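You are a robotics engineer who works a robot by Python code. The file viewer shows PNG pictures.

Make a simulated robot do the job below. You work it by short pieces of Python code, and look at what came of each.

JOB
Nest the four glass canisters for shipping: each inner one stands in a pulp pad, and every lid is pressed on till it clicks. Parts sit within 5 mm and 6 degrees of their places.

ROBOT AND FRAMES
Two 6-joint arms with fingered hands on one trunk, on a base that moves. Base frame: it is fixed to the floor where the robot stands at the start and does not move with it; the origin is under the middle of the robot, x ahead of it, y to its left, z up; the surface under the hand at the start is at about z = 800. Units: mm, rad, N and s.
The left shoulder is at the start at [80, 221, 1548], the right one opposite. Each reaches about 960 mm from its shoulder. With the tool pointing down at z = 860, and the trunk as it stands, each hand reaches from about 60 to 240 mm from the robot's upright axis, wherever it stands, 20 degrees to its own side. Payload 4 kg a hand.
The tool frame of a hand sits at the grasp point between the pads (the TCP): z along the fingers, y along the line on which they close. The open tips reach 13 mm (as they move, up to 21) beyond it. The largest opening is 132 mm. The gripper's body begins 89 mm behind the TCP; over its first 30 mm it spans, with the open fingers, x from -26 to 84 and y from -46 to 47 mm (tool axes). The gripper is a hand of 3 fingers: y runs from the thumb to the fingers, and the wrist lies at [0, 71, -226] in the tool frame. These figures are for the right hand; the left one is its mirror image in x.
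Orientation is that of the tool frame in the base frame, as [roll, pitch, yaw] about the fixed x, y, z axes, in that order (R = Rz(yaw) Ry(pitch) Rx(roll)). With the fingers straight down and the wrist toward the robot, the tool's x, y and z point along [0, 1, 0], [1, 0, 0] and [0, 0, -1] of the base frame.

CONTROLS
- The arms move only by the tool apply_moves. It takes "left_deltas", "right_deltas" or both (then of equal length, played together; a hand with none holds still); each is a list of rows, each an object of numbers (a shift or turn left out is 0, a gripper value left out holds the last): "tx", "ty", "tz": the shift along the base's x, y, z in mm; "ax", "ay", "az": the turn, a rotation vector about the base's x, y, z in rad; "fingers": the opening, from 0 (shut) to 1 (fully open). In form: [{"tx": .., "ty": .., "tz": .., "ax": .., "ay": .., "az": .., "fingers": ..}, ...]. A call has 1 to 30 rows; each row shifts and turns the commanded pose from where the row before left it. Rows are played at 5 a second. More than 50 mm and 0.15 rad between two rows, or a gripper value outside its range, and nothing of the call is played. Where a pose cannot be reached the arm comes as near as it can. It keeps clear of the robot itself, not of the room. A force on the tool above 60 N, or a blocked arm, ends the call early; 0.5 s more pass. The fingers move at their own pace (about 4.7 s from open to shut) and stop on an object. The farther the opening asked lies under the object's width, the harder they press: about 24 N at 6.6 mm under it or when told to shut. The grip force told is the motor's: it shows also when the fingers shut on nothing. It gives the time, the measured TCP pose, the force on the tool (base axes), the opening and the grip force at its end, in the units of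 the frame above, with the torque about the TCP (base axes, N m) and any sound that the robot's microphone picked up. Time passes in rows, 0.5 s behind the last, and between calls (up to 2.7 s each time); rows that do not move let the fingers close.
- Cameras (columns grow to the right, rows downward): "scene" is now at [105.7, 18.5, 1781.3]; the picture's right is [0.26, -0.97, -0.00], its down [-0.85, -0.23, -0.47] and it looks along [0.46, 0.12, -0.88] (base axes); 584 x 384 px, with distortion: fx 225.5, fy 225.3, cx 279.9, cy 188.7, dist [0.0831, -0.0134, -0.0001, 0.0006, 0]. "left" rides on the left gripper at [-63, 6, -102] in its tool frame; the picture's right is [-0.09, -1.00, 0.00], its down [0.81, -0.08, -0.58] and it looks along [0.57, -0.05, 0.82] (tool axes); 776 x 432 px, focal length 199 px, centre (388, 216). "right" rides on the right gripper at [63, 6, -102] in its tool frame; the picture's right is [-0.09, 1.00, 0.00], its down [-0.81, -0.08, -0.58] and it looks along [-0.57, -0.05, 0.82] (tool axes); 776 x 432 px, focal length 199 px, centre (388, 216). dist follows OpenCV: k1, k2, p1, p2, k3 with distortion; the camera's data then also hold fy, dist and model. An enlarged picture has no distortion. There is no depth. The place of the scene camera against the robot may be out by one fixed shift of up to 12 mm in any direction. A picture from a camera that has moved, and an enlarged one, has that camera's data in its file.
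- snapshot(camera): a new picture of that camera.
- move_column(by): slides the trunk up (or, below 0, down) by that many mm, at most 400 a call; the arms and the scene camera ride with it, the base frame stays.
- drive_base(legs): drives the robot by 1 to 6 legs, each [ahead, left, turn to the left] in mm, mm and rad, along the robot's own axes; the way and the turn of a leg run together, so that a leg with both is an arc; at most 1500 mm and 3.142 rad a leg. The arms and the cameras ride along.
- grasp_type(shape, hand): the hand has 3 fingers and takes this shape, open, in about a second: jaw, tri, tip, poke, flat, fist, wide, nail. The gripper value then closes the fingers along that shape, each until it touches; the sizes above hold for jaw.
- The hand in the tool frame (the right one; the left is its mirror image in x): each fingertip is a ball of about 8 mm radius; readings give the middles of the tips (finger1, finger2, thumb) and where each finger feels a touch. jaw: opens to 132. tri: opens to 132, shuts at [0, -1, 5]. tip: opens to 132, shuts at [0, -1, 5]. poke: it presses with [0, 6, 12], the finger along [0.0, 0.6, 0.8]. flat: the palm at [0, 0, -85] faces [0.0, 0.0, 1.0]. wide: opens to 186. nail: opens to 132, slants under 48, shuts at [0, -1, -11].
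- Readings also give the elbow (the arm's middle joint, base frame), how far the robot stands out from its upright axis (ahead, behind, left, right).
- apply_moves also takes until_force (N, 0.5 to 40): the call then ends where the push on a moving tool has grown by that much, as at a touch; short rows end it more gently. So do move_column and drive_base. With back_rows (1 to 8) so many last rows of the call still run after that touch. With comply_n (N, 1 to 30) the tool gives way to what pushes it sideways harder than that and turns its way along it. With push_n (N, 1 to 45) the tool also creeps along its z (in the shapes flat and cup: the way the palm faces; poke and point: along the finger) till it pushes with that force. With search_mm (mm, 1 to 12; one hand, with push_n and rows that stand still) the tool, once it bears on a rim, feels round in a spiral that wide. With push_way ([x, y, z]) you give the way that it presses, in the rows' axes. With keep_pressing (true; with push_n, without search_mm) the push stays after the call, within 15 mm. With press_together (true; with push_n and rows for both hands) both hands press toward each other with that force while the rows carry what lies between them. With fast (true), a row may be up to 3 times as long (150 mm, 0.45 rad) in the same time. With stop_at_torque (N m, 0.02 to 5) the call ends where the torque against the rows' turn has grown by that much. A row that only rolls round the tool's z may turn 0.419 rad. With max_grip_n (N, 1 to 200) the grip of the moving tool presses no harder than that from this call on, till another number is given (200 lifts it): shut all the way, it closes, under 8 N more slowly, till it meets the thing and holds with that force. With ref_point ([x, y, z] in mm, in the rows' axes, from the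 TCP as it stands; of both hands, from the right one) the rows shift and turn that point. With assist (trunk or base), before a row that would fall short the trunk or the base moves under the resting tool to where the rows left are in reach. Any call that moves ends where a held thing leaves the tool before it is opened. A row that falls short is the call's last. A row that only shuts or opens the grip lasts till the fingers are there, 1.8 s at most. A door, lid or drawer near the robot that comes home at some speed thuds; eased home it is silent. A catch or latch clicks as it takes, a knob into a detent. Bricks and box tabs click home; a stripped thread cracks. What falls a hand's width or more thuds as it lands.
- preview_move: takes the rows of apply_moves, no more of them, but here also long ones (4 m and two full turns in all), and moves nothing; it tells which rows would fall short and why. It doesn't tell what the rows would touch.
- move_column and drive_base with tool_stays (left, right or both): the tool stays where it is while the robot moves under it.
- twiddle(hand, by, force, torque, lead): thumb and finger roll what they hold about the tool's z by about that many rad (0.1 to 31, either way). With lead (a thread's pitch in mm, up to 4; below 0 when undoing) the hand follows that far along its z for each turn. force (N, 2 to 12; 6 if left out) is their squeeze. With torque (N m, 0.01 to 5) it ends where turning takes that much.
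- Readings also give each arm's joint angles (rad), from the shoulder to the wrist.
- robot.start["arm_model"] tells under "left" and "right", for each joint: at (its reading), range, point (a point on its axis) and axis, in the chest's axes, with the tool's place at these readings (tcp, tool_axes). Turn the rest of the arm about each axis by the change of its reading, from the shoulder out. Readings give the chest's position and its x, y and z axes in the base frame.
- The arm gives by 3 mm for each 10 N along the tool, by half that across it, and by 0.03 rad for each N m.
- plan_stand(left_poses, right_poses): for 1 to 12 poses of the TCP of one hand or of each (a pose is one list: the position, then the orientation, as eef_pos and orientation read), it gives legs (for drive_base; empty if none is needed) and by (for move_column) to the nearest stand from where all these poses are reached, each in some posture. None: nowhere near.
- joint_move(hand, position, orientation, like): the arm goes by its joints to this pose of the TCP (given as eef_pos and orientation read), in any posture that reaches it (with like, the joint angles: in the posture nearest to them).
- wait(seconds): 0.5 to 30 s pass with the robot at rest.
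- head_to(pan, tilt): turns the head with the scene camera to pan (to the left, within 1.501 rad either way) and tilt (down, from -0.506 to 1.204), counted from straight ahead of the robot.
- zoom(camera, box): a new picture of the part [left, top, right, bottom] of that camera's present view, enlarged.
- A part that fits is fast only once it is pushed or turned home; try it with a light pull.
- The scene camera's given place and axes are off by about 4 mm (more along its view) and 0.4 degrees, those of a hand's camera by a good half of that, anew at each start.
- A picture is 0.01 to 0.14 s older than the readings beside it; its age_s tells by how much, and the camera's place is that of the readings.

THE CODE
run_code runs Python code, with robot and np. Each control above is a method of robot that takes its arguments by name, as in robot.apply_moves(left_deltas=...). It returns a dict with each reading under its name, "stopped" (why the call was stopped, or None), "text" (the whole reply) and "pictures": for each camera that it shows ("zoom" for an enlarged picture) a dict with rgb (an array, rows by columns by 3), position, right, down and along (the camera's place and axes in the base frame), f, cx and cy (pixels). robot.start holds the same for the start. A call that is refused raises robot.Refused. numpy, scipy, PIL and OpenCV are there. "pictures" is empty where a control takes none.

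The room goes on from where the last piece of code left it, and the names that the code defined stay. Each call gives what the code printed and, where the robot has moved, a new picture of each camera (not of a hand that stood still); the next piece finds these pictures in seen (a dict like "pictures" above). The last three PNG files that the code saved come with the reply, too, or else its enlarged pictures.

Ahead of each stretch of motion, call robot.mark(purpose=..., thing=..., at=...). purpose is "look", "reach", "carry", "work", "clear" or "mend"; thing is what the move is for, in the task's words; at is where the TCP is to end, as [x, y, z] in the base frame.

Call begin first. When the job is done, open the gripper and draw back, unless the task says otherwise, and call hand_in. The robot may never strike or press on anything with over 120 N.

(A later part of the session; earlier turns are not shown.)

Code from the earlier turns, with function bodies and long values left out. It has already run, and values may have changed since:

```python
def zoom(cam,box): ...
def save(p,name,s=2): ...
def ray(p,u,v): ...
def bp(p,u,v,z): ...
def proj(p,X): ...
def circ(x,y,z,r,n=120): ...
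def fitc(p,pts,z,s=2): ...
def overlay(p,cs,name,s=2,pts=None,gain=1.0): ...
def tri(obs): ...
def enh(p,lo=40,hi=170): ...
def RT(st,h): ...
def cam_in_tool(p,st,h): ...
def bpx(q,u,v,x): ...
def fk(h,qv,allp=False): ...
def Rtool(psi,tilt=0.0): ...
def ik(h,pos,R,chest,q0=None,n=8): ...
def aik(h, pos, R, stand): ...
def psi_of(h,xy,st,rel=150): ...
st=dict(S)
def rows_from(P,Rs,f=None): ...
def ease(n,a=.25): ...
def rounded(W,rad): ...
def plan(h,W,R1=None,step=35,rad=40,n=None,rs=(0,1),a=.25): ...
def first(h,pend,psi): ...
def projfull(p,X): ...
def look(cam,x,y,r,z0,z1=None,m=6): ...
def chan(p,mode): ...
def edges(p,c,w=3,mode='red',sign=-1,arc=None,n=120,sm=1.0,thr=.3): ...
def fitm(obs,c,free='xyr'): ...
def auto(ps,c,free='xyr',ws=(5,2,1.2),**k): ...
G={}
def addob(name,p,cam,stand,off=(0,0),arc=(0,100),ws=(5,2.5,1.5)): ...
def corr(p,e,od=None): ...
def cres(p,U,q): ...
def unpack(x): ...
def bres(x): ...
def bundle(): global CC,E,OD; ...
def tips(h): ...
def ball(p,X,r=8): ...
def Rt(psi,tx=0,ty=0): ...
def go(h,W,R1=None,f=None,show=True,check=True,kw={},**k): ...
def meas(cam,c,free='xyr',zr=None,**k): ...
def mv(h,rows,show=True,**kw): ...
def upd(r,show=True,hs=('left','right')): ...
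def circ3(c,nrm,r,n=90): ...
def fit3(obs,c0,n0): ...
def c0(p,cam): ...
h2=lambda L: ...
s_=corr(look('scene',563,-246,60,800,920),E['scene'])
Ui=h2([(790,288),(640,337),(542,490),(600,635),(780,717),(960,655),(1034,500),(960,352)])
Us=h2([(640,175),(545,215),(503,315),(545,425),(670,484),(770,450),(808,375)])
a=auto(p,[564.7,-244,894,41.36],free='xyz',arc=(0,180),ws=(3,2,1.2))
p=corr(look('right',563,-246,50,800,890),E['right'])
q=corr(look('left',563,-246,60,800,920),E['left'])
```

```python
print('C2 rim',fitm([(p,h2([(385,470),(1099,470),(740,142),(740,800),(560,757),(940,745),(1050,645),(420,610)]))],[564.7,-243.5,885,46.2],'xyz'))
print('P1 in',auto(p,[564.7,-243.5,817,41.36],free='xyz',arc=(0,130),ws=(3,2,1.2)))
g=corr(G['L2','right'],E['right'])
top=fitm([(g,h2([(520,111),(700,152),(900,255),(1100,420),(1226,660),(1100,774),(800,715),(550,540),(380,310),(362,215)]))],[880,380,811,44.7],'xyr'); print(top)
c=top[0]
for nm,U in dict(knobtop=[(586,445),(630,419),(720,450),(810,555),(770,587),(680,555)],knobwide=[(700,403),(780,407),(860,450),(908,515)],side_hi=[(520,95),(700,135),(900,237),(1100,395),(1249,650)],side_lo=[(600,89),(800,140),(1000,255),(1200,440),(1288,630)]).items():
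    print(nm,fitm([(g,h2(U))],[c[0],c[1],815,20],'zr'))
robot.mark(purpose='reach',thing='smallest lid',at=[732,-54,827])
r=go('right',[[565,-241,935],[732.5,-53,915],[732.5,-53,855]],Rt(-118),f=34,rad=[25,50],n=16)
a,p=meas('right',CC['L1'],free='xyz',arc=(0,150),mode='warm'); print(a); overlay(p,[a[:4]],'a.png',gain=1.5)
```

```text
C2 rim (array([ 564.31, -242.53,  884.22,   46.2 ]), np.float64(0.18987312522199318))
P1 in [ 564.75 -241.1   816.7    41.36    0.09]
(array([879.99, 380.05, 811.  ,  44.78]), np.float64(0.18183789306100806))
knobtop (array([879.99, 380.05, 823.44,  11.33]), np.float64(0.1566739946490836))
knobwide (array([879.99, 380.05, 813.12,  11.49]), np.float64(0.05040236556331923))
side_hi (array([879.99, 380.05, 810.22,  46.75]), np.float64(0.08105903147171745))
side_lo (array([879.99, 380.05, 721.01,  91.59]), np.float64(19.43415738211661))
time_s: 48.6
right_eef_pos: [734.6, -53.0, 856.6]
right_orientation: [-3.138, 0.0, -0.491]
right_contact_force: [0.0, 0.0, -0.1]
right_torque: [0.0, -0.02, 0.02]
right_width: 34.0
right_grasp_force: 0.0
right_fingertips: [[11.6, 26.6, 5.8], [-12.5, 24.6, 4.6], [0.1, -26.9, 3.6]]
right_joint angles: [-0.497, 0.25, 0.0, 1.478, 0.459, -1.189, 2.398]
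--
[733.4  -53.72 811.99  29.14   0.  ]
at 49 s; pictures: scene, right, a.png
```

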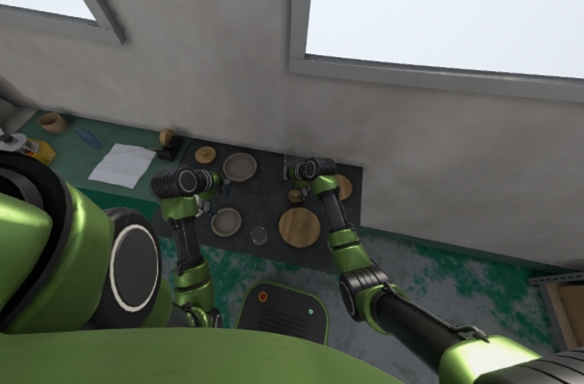

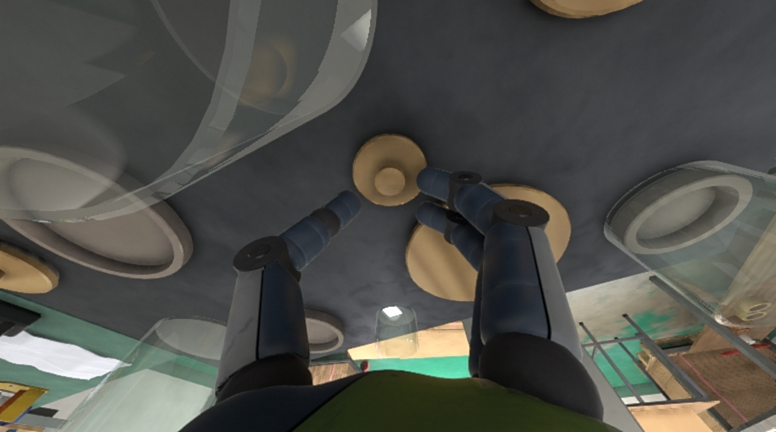

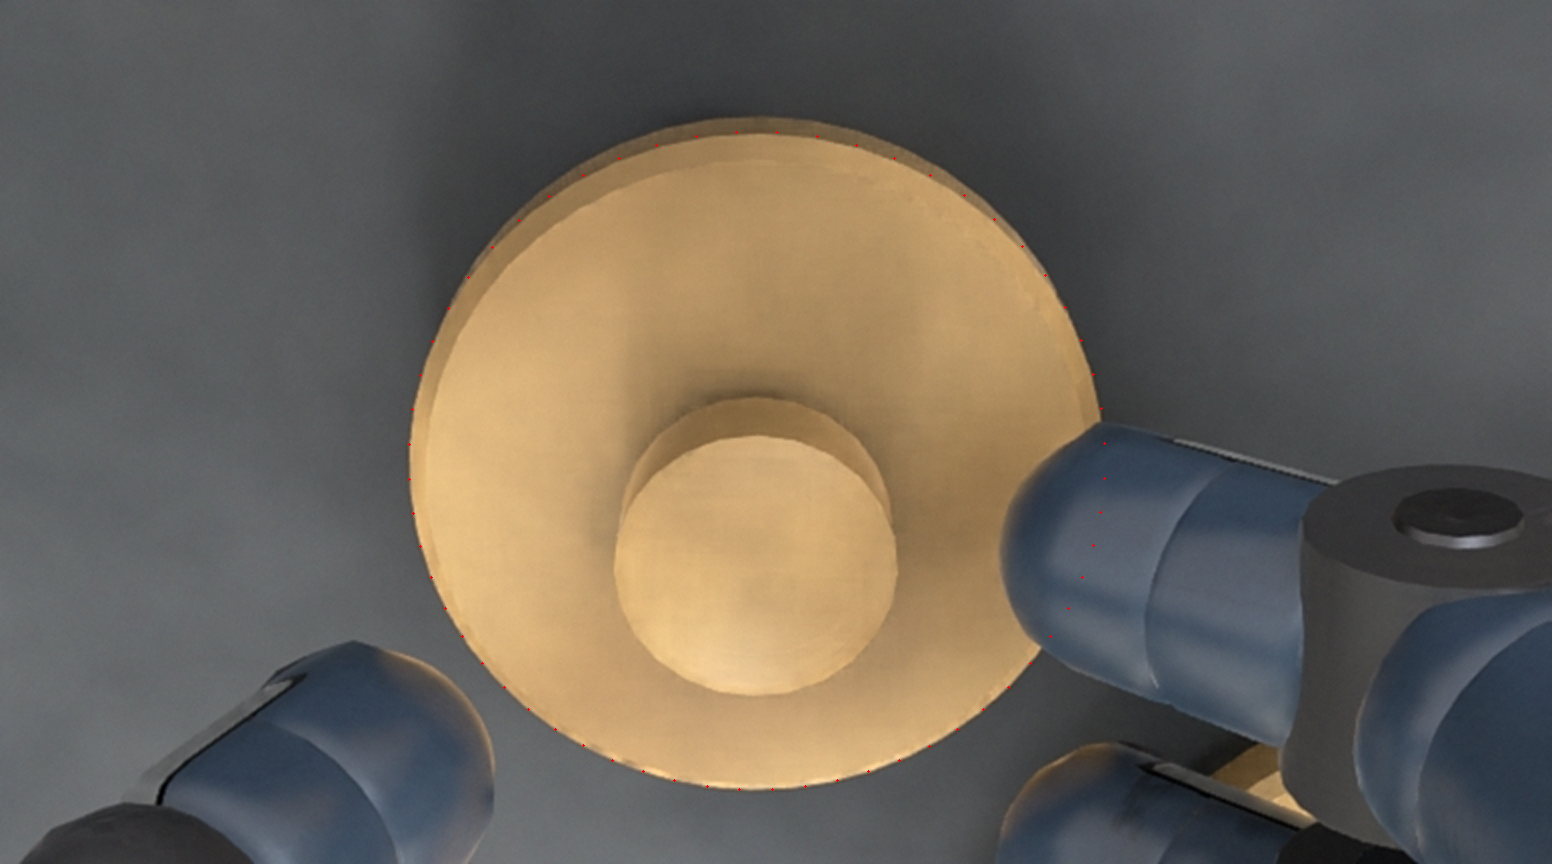

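```python
print('knob',fitm([(p,h2([(755,435),(614,565),(897,565),(757,695),(655,475),(855,475)]))],[733.4,-53.7,826,11.3],'zr'))
r=go('right',[[734.6,-52.5,834]],Rt(-135),n=6,rs=(0,.6),show=False)
R,t=RT(st,'right')
r=mv('right',[dict(tz=-2.5),dict(tz=-2),dict(tz=-1.5),dict(tz=-1),dict(tz=-1)],until_force=1.5)
a,p=meas('right',a[:4],free='xyz',arc=(0,150),mode='warm'); print(a)
```

```text
knob (array([733.4 , -53.7 , 826.49,  10.98]), np.float64(0.06431896261518588))
time_s: 51.6
right_eef_pos: [733.3, -52.4, 828.1]
right_orientation: [3.135, -0.003, -0.78]
right_contact_force: [0.4, 0.5, 1.0]
right_torque: [0.03, -0.05, -0.01]
right_width: 34.6
right_grasp_force: 0.2
right_fingertips: [[11.6, 23.7, 4.9], [-12.5, 24.6, 4.6], [0.1, -26.9, 3.6]]
right_joint angles: [-0.538, 0.222, 0.0, 1.44, 0.264, -1.014, 2.717]
stopped in row 5 (right hand): the force on the tool changed by as much as was asked; the commanded pose now lies on the row's line, as far along as the tool got
--
[733.35 -54.84 810.51  29.14   0.09]
at 52 s; pictures: scene, right, 143_zoom.png
```

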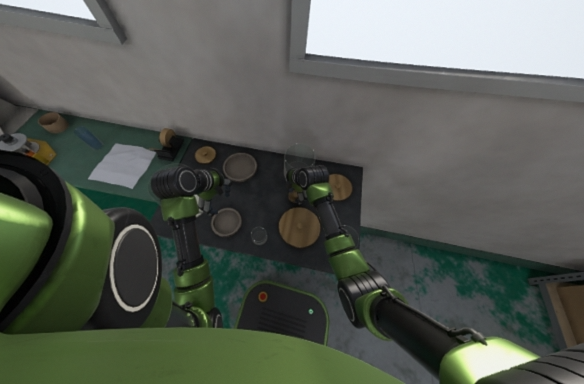

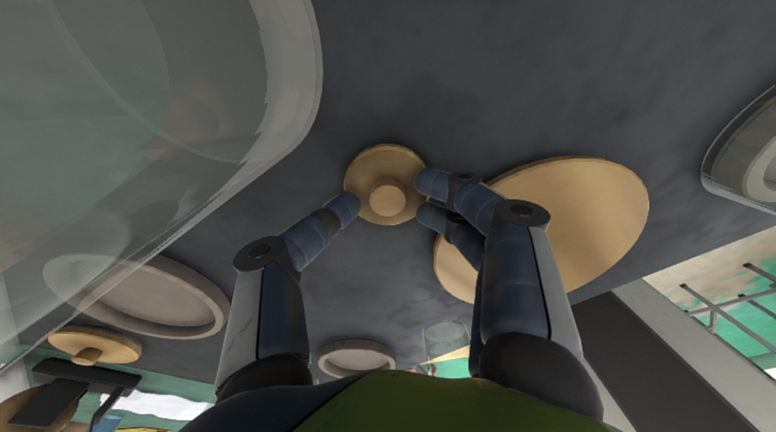

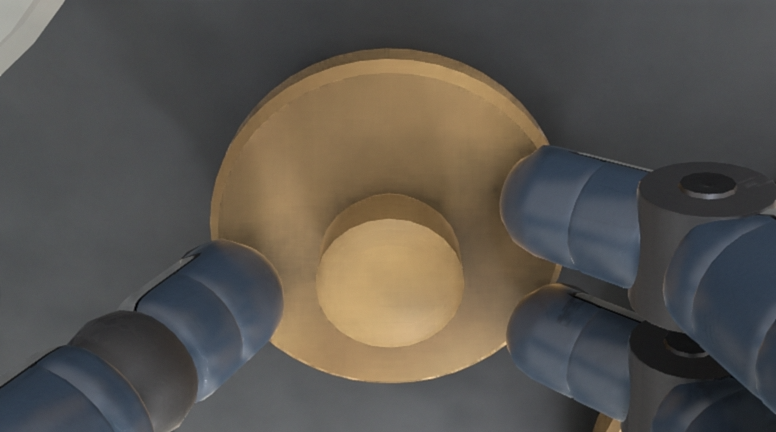

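```python
r=mv('right',[dict(tx=.7,ty=-.7,tz=-1.2),dict(fingers=0),{},{}],max_grip_n=14)
a,p=meas('right',a[:4],free='xyz',arc=(0,150),mode='warm'); print(a)
overlay(p,[a[:4]],'a.png',gain=1.4)
q=corr(look('left',733,-54,45,800,850),E['left']); overlay(q,[],'b.png',gain=1.5)
```

```text
time_s: 53.8
right_eef_pos: [733.6, -53.5, 828.0]
right_orientation: [3.136, -0.004, -0.781]
right_contact_force: [0.3, 1.0, 1.9]
right_mean force: [-0.25, 0.21, 0.4]
right_torque: [0.04, -0.02, -0.01]
right_width: 17.1
right_grasp_force: 0.1
right_fingertips: [[12.0, 16.6, 5.4], [-11.8, 11.3, 5.2], [-0.2, -19.0, 3.9]]
right_touch: [[8.7, 10.5, 5.2], -, [-0.4, -19.7, 14.7]]
right_joint angles: [-0.536, 0.22, 0.0, 1.438, 0.265, -1.012, 2.716]
stopped in row 4 (right hand): the held thing left the tool; the commanded pose is now the measured one
--
[734.55 -55.85 811.16  29.14   0.07]
at 54 s; pictures: scene, right, a.png, b.png
```

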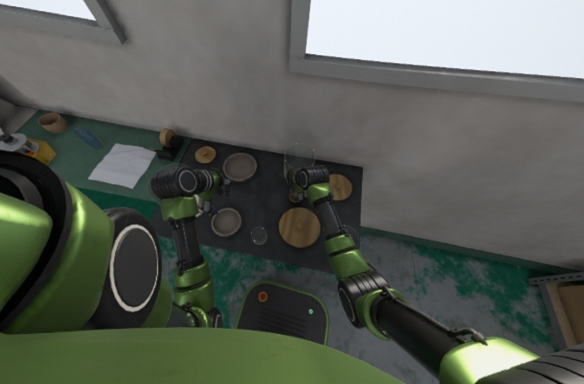

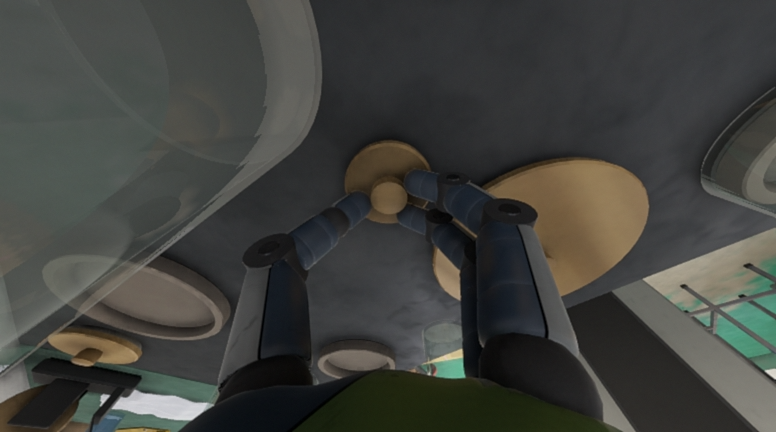

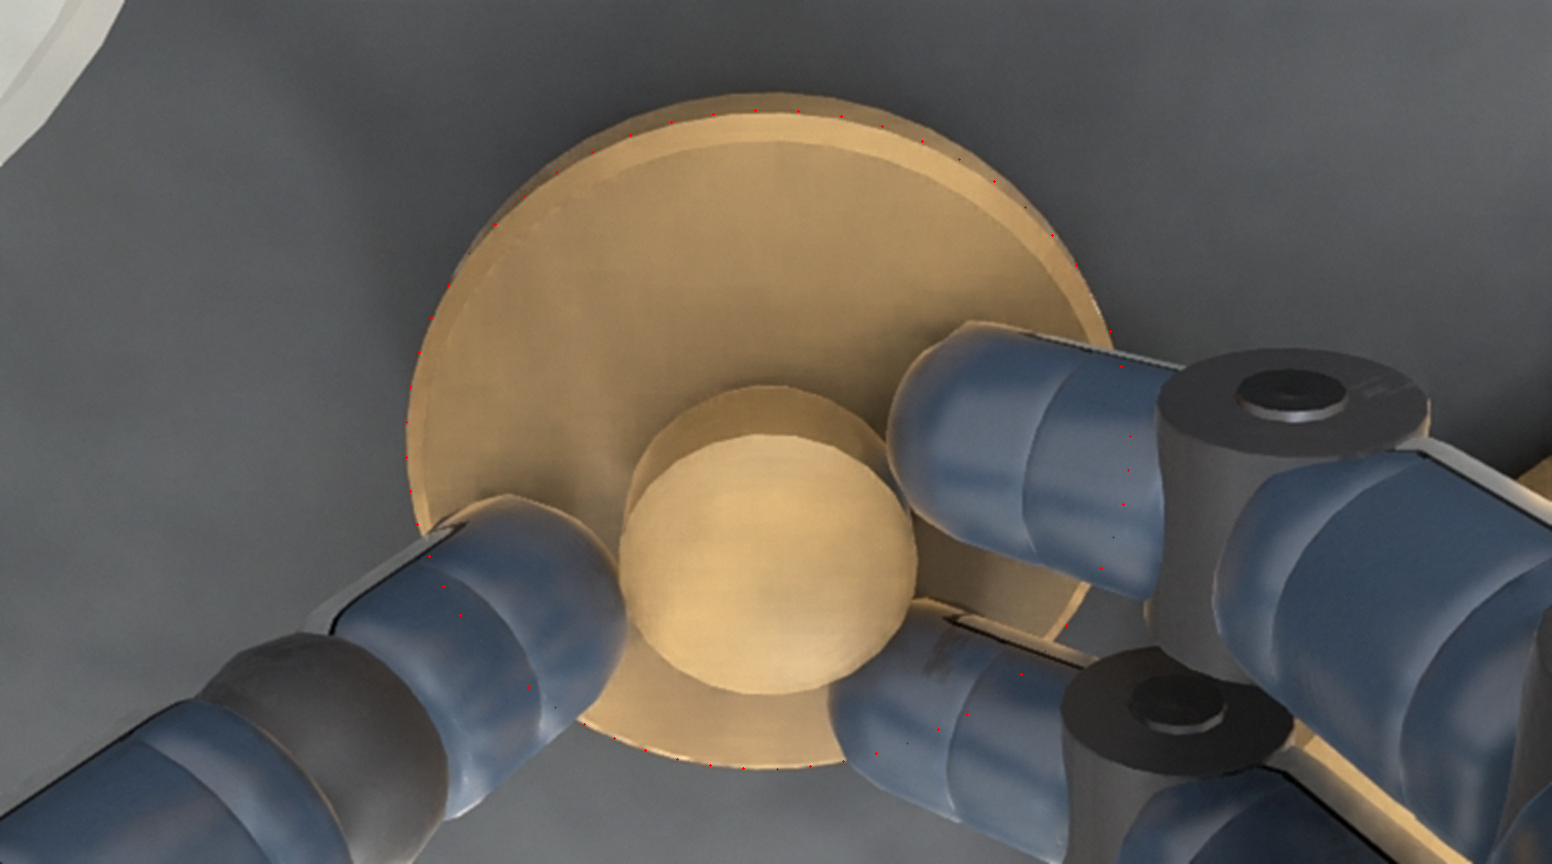

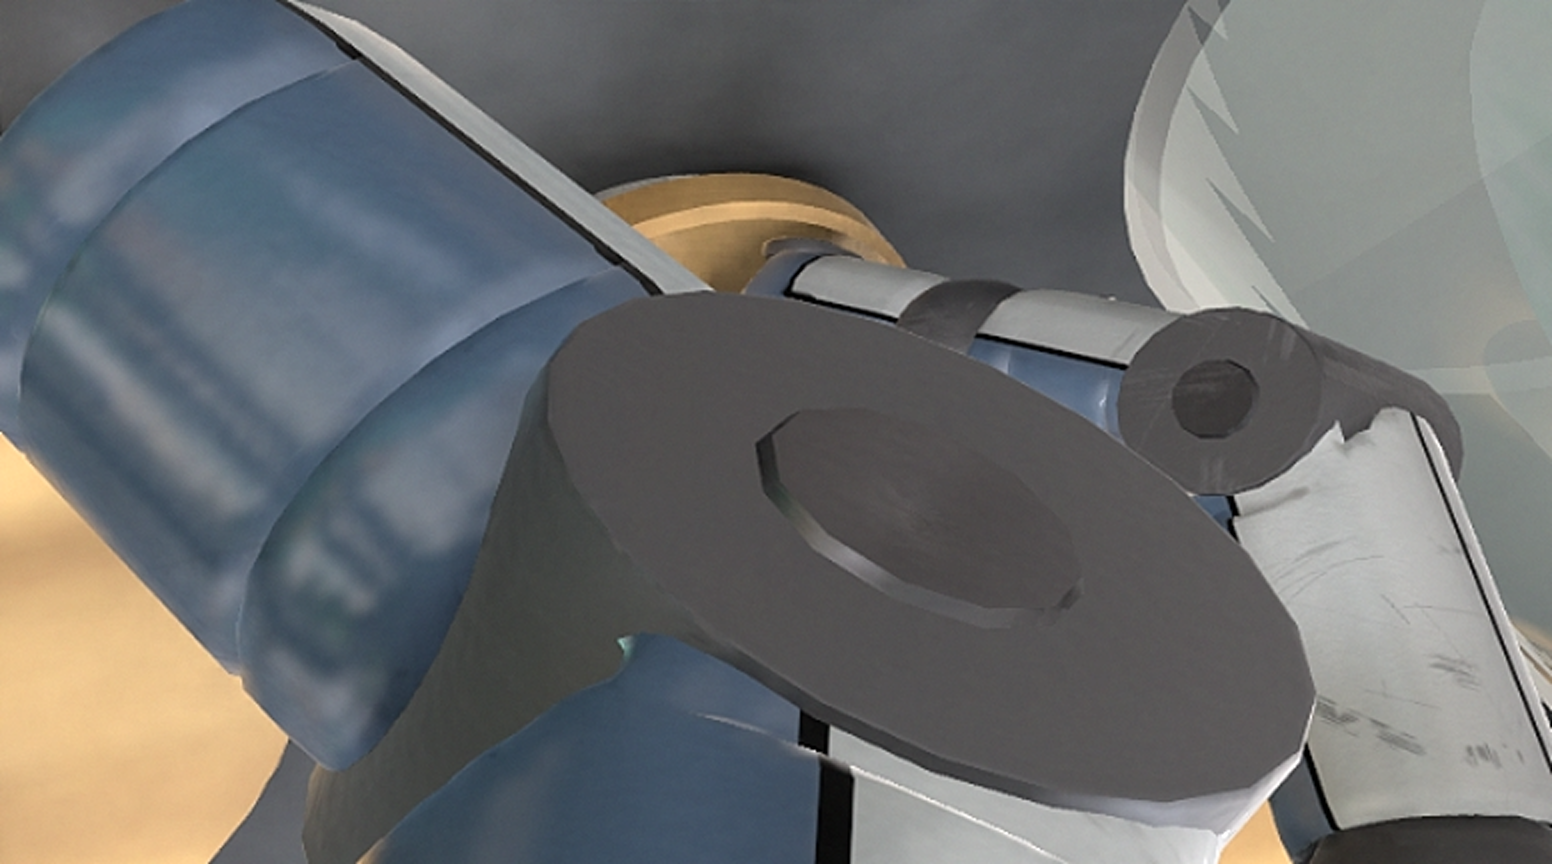

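```python
r=mv('right',[dict(fingers=0,tx=.8,ty=-.8),{},{}])
a,p=meas('right',a[:4],free='xyz',arc=(0,150),mode='warm'); print(a)
R,t=RT(st,'right'); print(R.T@(a[:3]-t))
overlay(p,[a[:4]],'a.png',gain=1.4)
```

```text
time_s: 54.7
right_eef_pos: [734.0, -54.0, 829.6]
right_orientation: [3.136, -0.004, -0.781]
right_contact_force: [0.6, 0.4, 0.5]
right_mean force: [0.04, -0.36, -0.08]
right_torque: [0.0, 0.0, 0.0]
right_width: 13.7
right_grasp_force: 12.0
right_fingertips: [[11.5, 16.4, 5.6], [-12.1, 7.2, 4.1], [-0.6, -15.3, 3.3]]
right_touch: [[8.5, 10.7, 5.7], [-5.7, 5.1, 3.7], [-0.3, -9.4, 3.7]]
right_joint angles: [-0.534, 0.222, 0.0, 1.438, 0.267, -1.014, 2.712]
--
[733.84 -57.77 811.82  29.14   0.11]
[ 2.47  2.69 17.81]
at 55 s; pictures: scene, right, a.png
```

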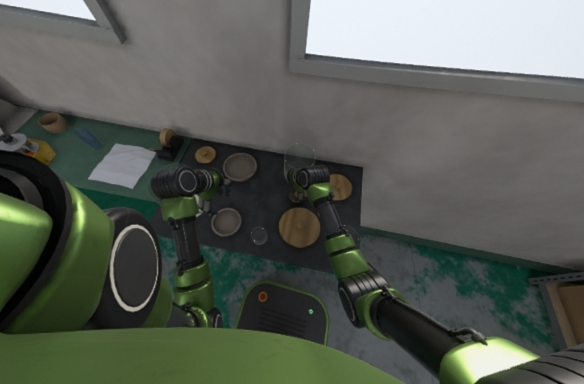

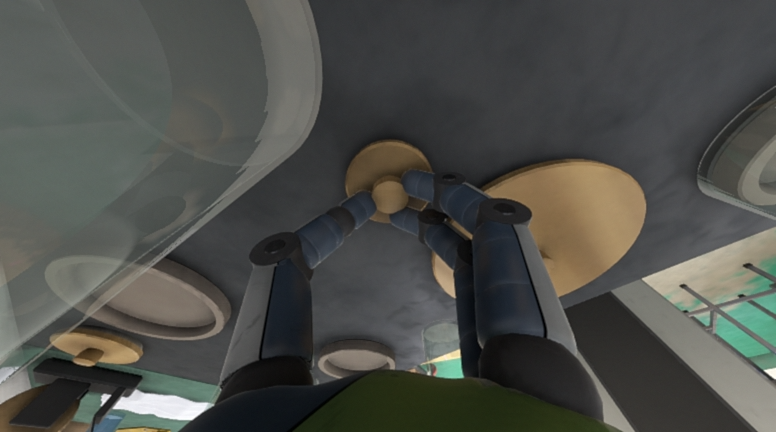

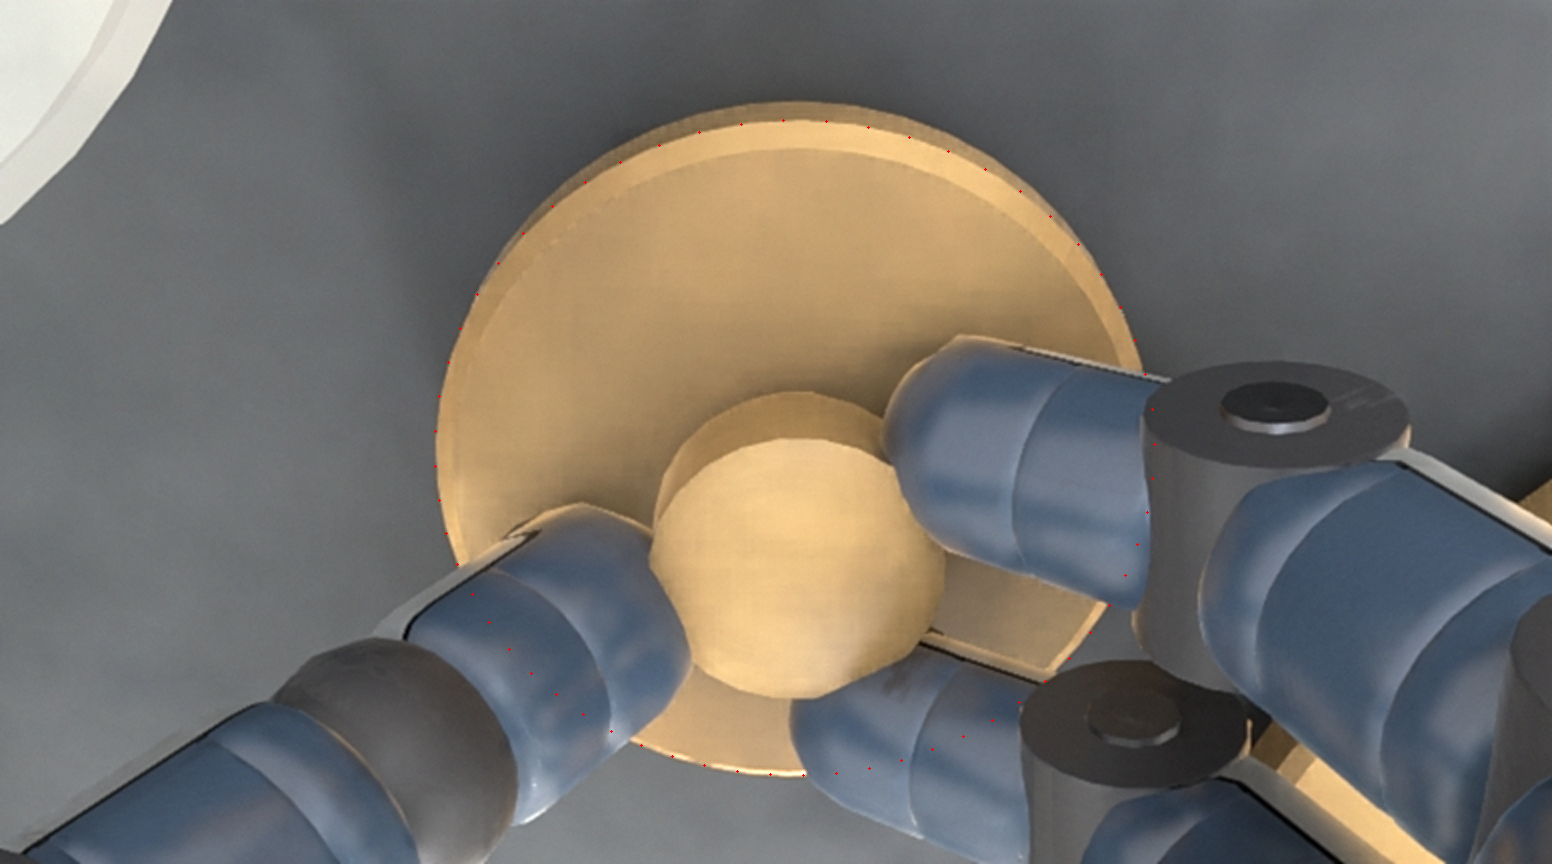

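```python
robot.mark(purpose='carry',thing='smallest lid',at=[537,62,866])
R1_=Rt(-100); tgt=np.array([538.5,59.6,0])-R1_@[2.5,2.7,0]
r=go('right',[[734,-54,895],[tgt[0],tgt[1],897],[tgt[0],tgt[1],881]],R1_,rad=[45,14],rs=(.2,.9),step=28)
p=corr(look('right',538.5,59.6,38,800,870),E['right'])
a=auto(p,[538.5,59.6,863,29.14],free='xyz',arc=(0,150),mode='warm'); print(a); R,t=RT(st,'right'); print(R.T@(a[:3]-t))
cs=[a[:4],(538.5,59.6,843,29.3),(538.5,59.6,800,29.3)]
overlay(p,cs,'a.png',gain=1.5)
q=corr(look('left',538.5,59.6,38,800,880),E['left']); overlay(q,cs,'b.png',gain=1.5)
s_=corr(look('scene',538.5,59.6,45,800,880),E['scene']); overlay(s_,cs,'c.png',gain=1.5)
```

```text
time_s: 58.0
right_eef_pos: [537.9, 61.9, 879.8]
right_orientation: [-3.137, 0.002, -0.173]
right_contact_force: [-0.4, 0.0, -0.4]
right_torque: [-0.01, -0.02, -0.01]
right_width: 13.7
right_grasp_force: 11.7
right_fingertips: [[11.5, 16.4, 5.6], [-12.1, 7.2, 4.1], [-0.6, -15.3, 3.3]]
right_touch: [[9.3, 10.7, 5.5], [-6.4, 4.9, 4.1], [-0.5, -9.5, 3.7]]
right_joint angles: [-0.937, 0.033, 0.0, 1.82, 0.374, -1.257, 2.569]
--
[540.02  60.22 861.5   29.14   0.1 ]
[ 2.41  1.38 18.28]
at 58 s; pictures: scene, right, a.png, b.png, c.png
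```

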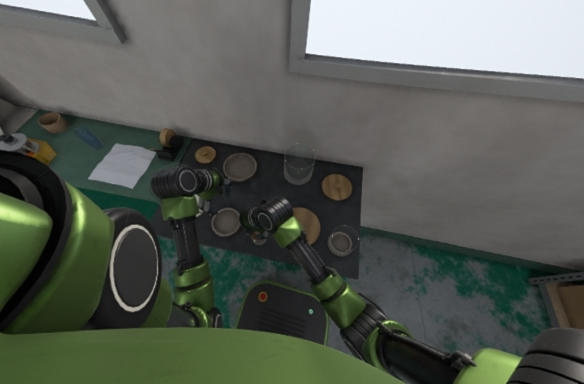

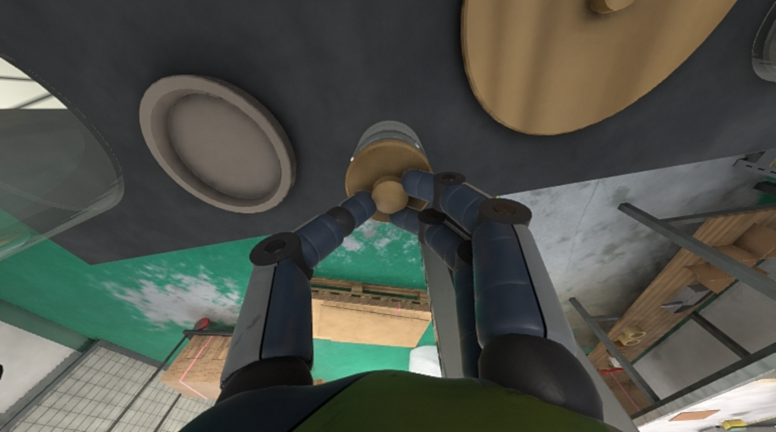

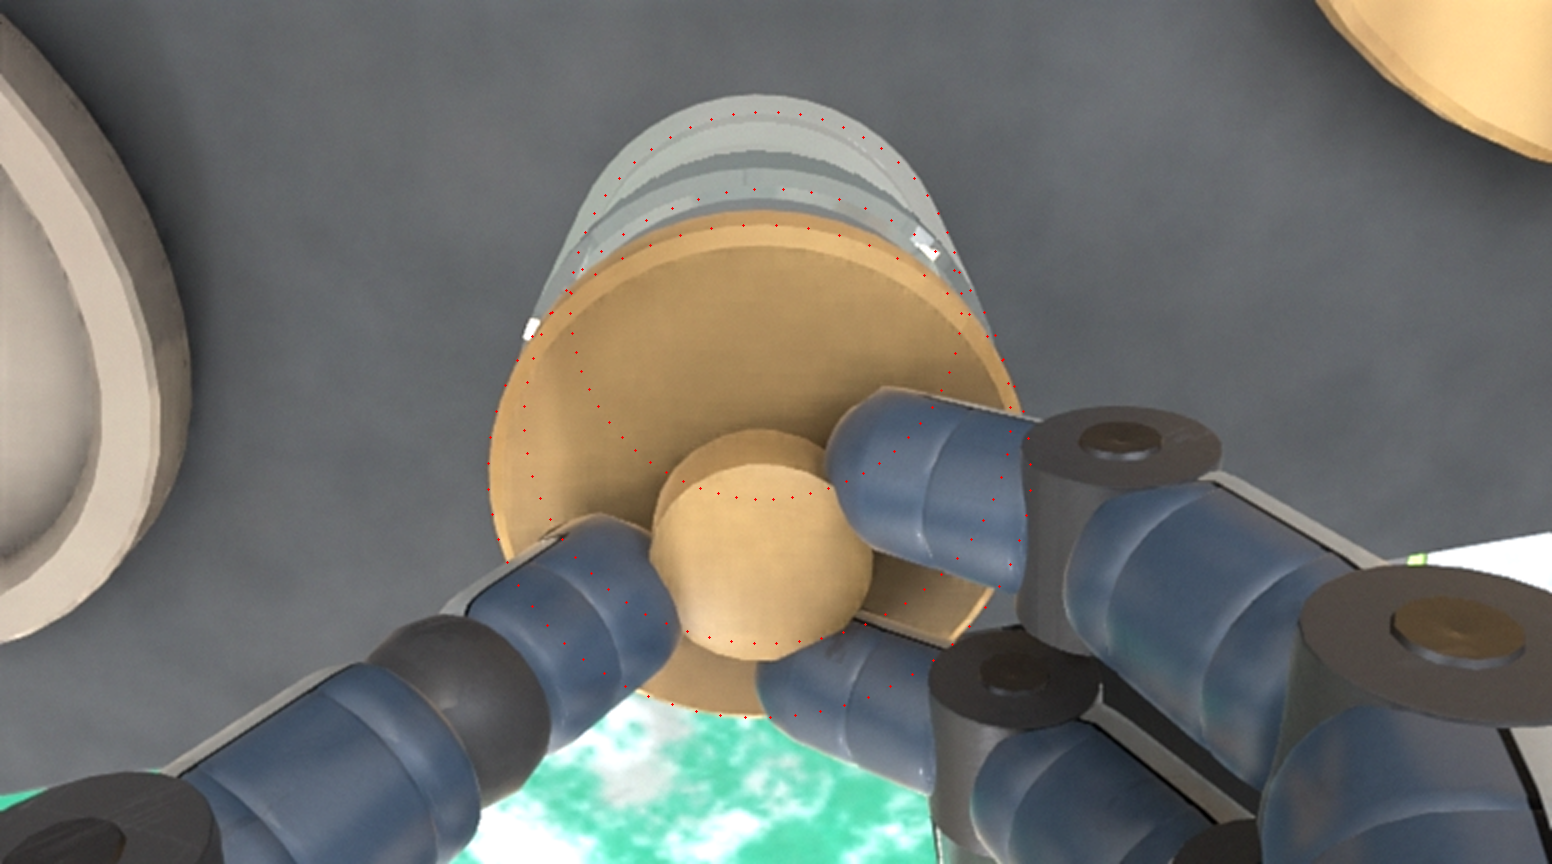

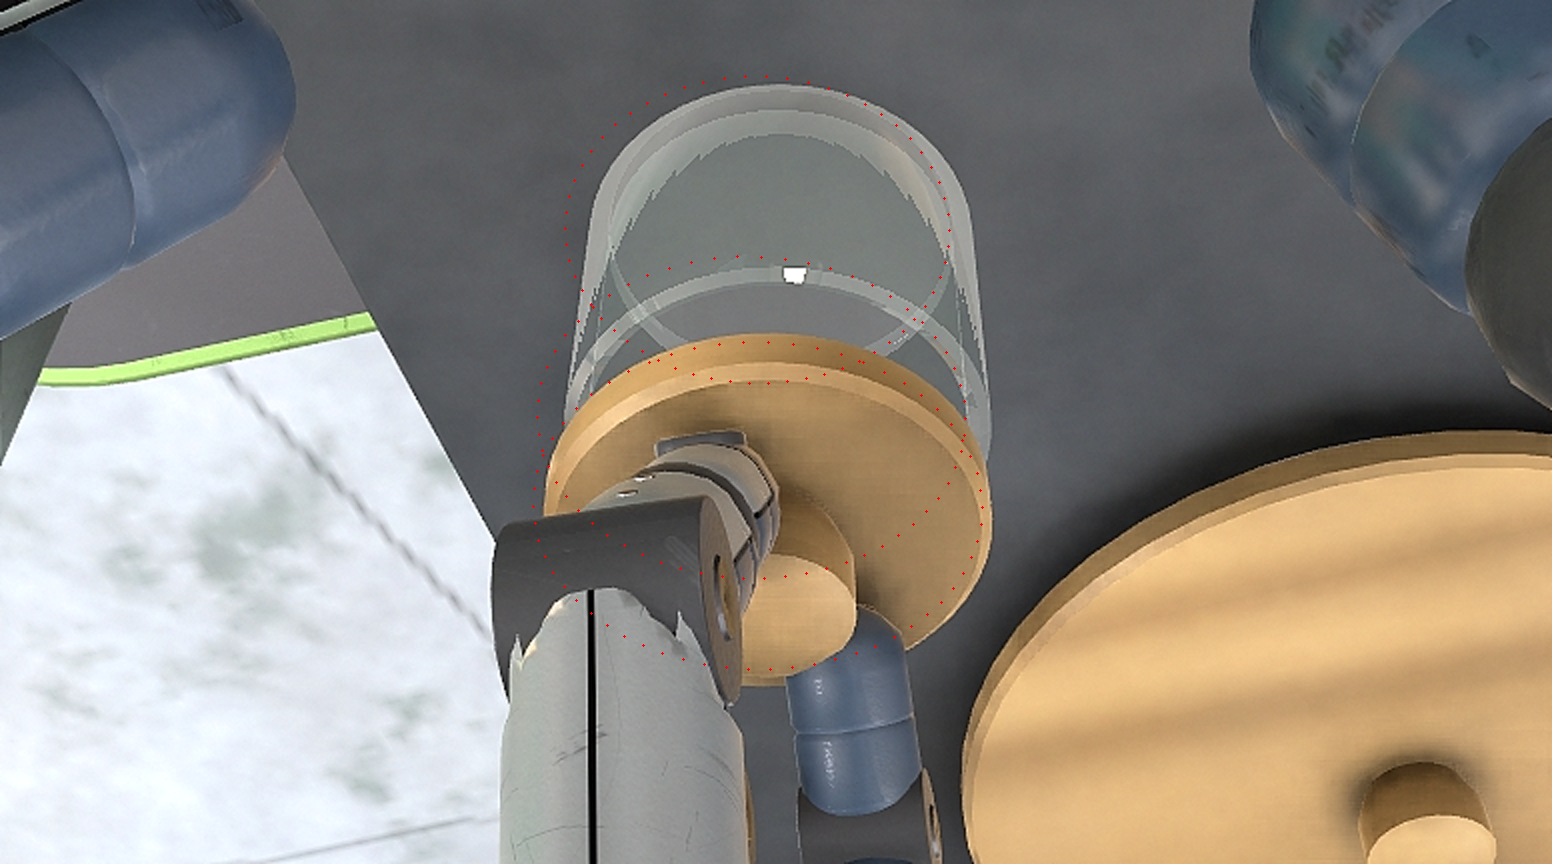

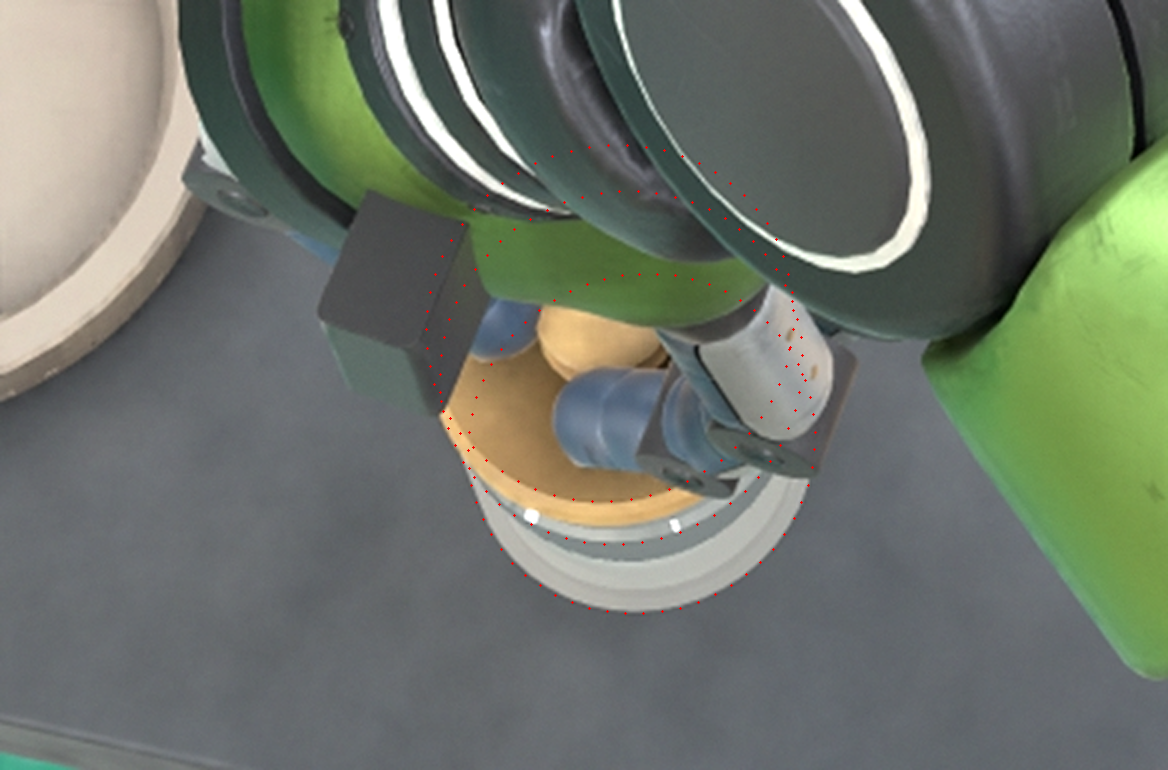

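```python
print('R bot',auto(p,[541,59.6,800,29.3],free='xy',arc=(110,180),ws=(2,1.2)))
print('R rim',fitm([(p,h2([(755,167),(660,188),(590,238),(850,185),(920,228),(532,316)]))],[541,59.6,844,29.3],'xy'))
kn=fitm([(p,h2([(760,464),(650,565),(872,565),(760,660),(680,494),(835,635)]))],[540,60,876,11],'xyz'); print('knob',kn)
U=edges(p,a[:4],w=1.2,mode='warm',arc=(0,180)); print(fit3([(p,U,29.14)],a[:3],np.array([0,0,1.])))
print('L rim',fitm([(q,h2([(785,265),(690,283),(610,335),(567,410),(880,287),(955,345),(990,425)]))],[541,59.6,844,29.3],'xy'))
print('L bot',auto(q,[541,57,800,29.3],free='xy',arc=(100,180),ws=(3,1.2)))
UL=h2([(775,363),(680,380),(600,430),(548,505),(880,390),(960,455),(988,530),(950,612),(770,686)])
print('L lid',fit3([(q,UL,29.14)],a[:3],np.array([0,0,1.])),fitm([(q,UL)],[540,60,863,29.14],'xy'))
```

```text
R bot [540.85  60.17 800.    29.3    0.03]
R rim (array([540.92,  59.84, 844.  ,  29.3 ]), np.float64(0.19264604971954746))
knob (array([540.21,  59.97, 875.86,  11.  ]), np.float64(0.053592294654699835))
(array([540.25,  60.15, 860.61]), array([ 0.05, -0.02,  1.  ]), np.float64(0.10111308961334942))
L rim (array([541.66,  57.18, 844.  ,  29.3 ]), np.float64(0.4994769987297545))
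L bot [541.3   57.   800.    29.3    0.02]
L lid (array([538.42,  53.19, 857.91]), array([0.02, 0.  , 1.  ]), np.float64(0.17674007630474264)) (array([539.5 ,  58.3 , 863.  ,  29.14]), np.float64(0.30092850873269583))
at 58 s; pictures: none, as the robot has not moved
```

```python
r=mv('right',[dict(tx=1.2,ty=-.4,tz=-2),dict(tz=-3)]+[dict(tz=-2)]*7,until_force=5)
p=corr(look('right',540.5,59.6,38,800,860),E['right'])
a=auto(p,[540.5,60,851,29.14],free='xyz',arc=(0,150),mode='warm'); print(a); R,t=RT(st,'right'); print(R.T@(a[:3]-t))
overlay(p,[],'a.png',gain=1.5)
q=corr(look('left',540.5,58,38,800,870),E['left']); overlay(q,[],'b.png',gain=1.5)
```

```text
time_s: 60.3
right_eef_pos: [538.8, 62.5, 867.1]
right_orientation: [-3.139, 0.004, -0.173]
right_contact_force: [-0.1, 0.2, 0.1]
right_torque: [-0.04, 0.0, -0.02]
right_width: 14.3
right_grasp_force: 14.2
right_fingertips: [[11.2, 16.2, 3.4], [-12.1, 7.2, 4.1], [-0.6, -15.3, 3.3]]
right_touch: [[9.3, 10.6, 4.0], [-6.5, 3.5, 4.2], [1.2, -10.2, 4.1]]
right_joint angles: [-0.934, 0.03, 0.0, 1.789, 0.38, -1.225, 2.553]
stopped in row 9 (right hand): the force on the tool changed by as much as was asked; the commanded pose now lies on the row's line, as far along as the tool got
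--
[541.38  59.8  851.85  29.14   0.1 ]
[ 3.07  2.26 15.23]
at 60 s; pictures: scene, right, a.png, b.png
```

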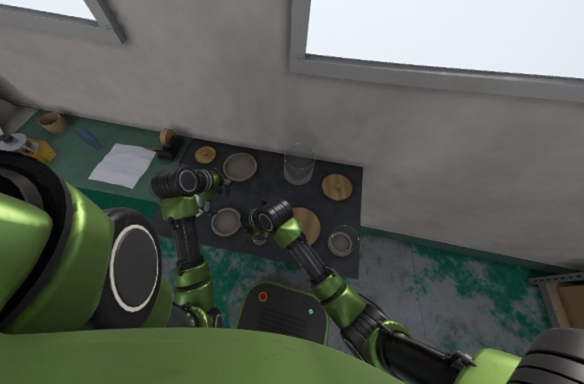

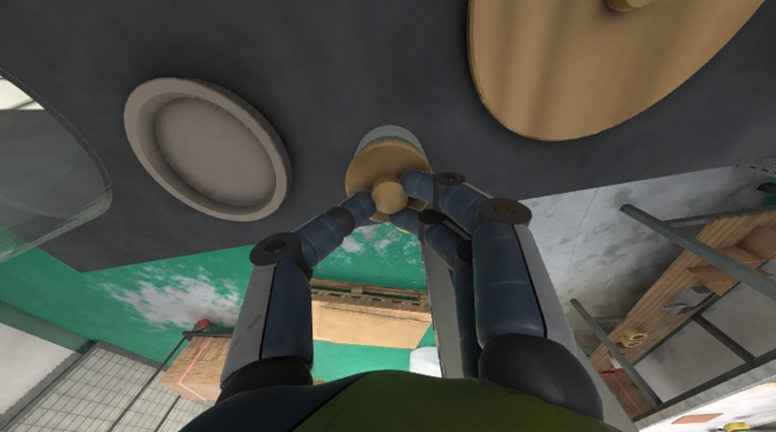

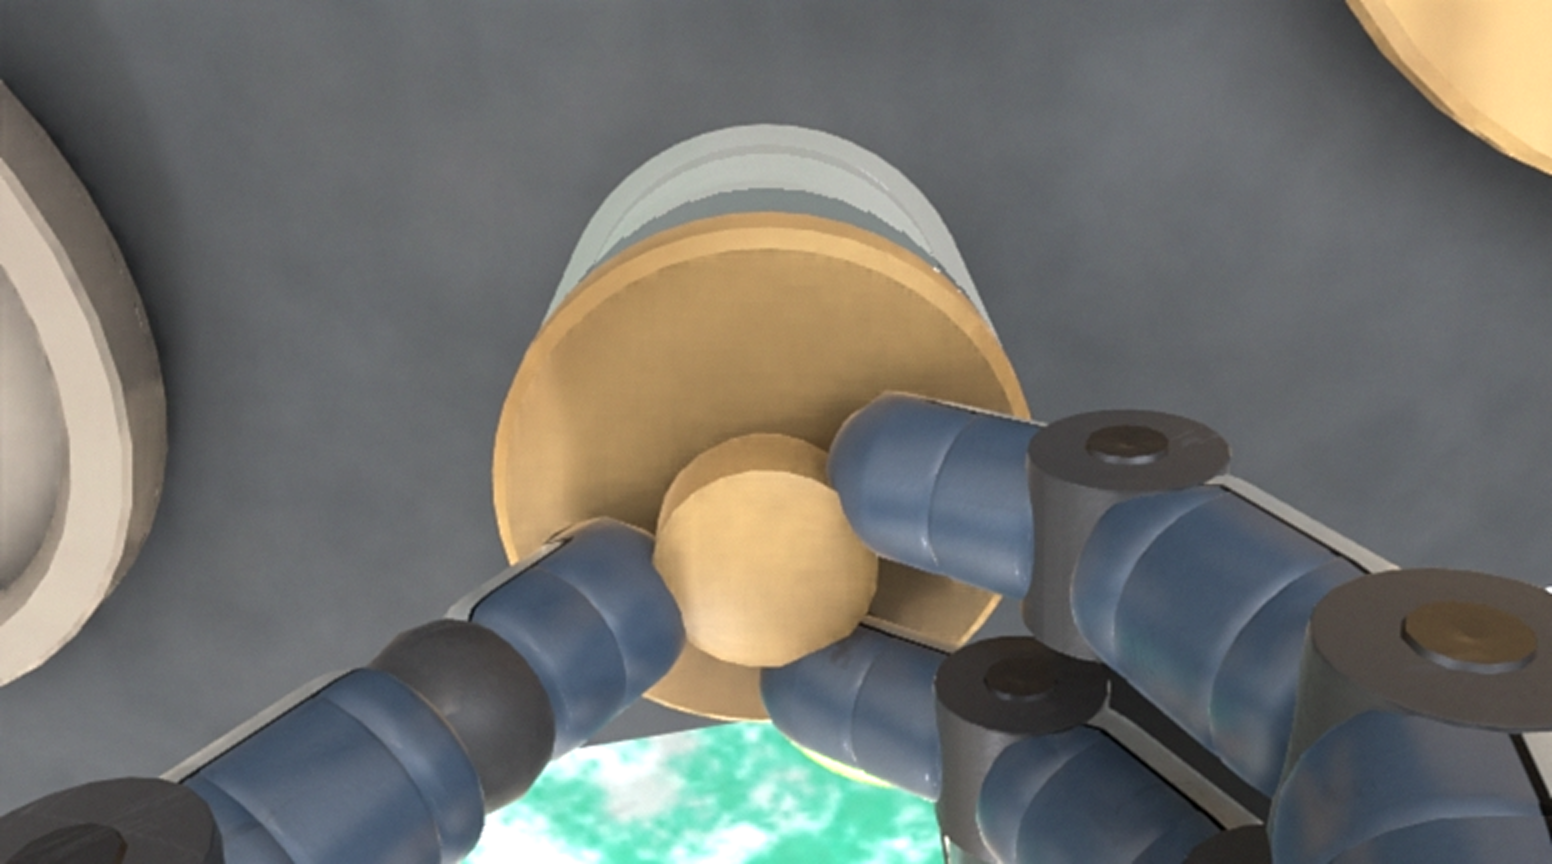

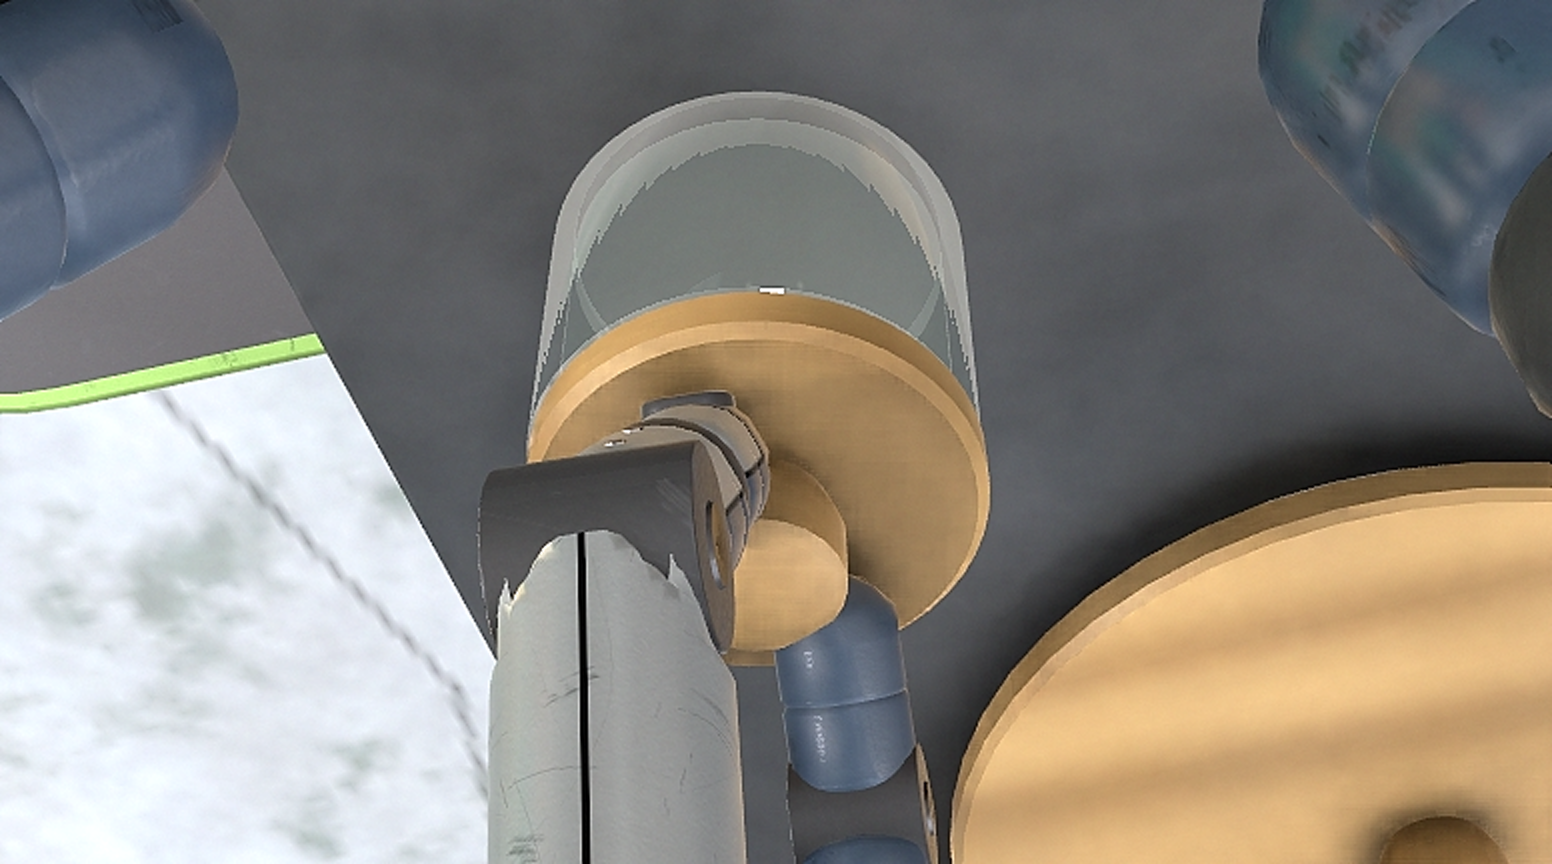

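```python
robot.mark(purpose='work',thing='smallest lid',at=[539,62,862])
r=mv('right',[{}]*5,push_n=20)
print([k for k in r if 'sound' in k])
p=corr(look('right',540.5,59.6,38,800,860),E['right'])
a=auto(p,[540.5,60,851,29.14],free='xyz',arc=(0,150),mode='warm'); print(a); R,t=RT(st,'right'); print(R.T@(a[:3]-t))
overlay(p,[],'a.png',gain=1.5)
q=corr(look('left',540.5,58,38,800,870),E['left']); overlay(q,[],'b.png',gain=1.5)
```

```text
time_s: 61.4
right_eef_pos: [538.5, 62.2, 866.2]
right_orientation: [-3.132, -0.003, -0.175]
right_contact_force: [-2.7, -1.5, 18.0]
right_mean force: [-2.07, -1.81, 12.93]
right_torque: [-0.12, -0.08, -0.03]
right_width: 15.7
right_grasp_force: 13.9
right_fingertips: [[11.2, 16.2, 3.4], [-12.1, 7.2, 4.1], [-0.6, -15.3, 3.3]]
right_touch: [[9.4, 12.8, 10.1], [-7.4, 5.1, 4.3], [-0.5, -10.9, 6.6]]
right_joint angles: [-0.934, 0.03, 0.0, 1.78, 0.38, -1.211, 2.548]
heard: snap
--
[]
[540.3   58.93 849.44  29.14   0.1 ]
[ 2.29  3.06 16.73]
at 61 s; pictures: scene, a.png, b.png
```

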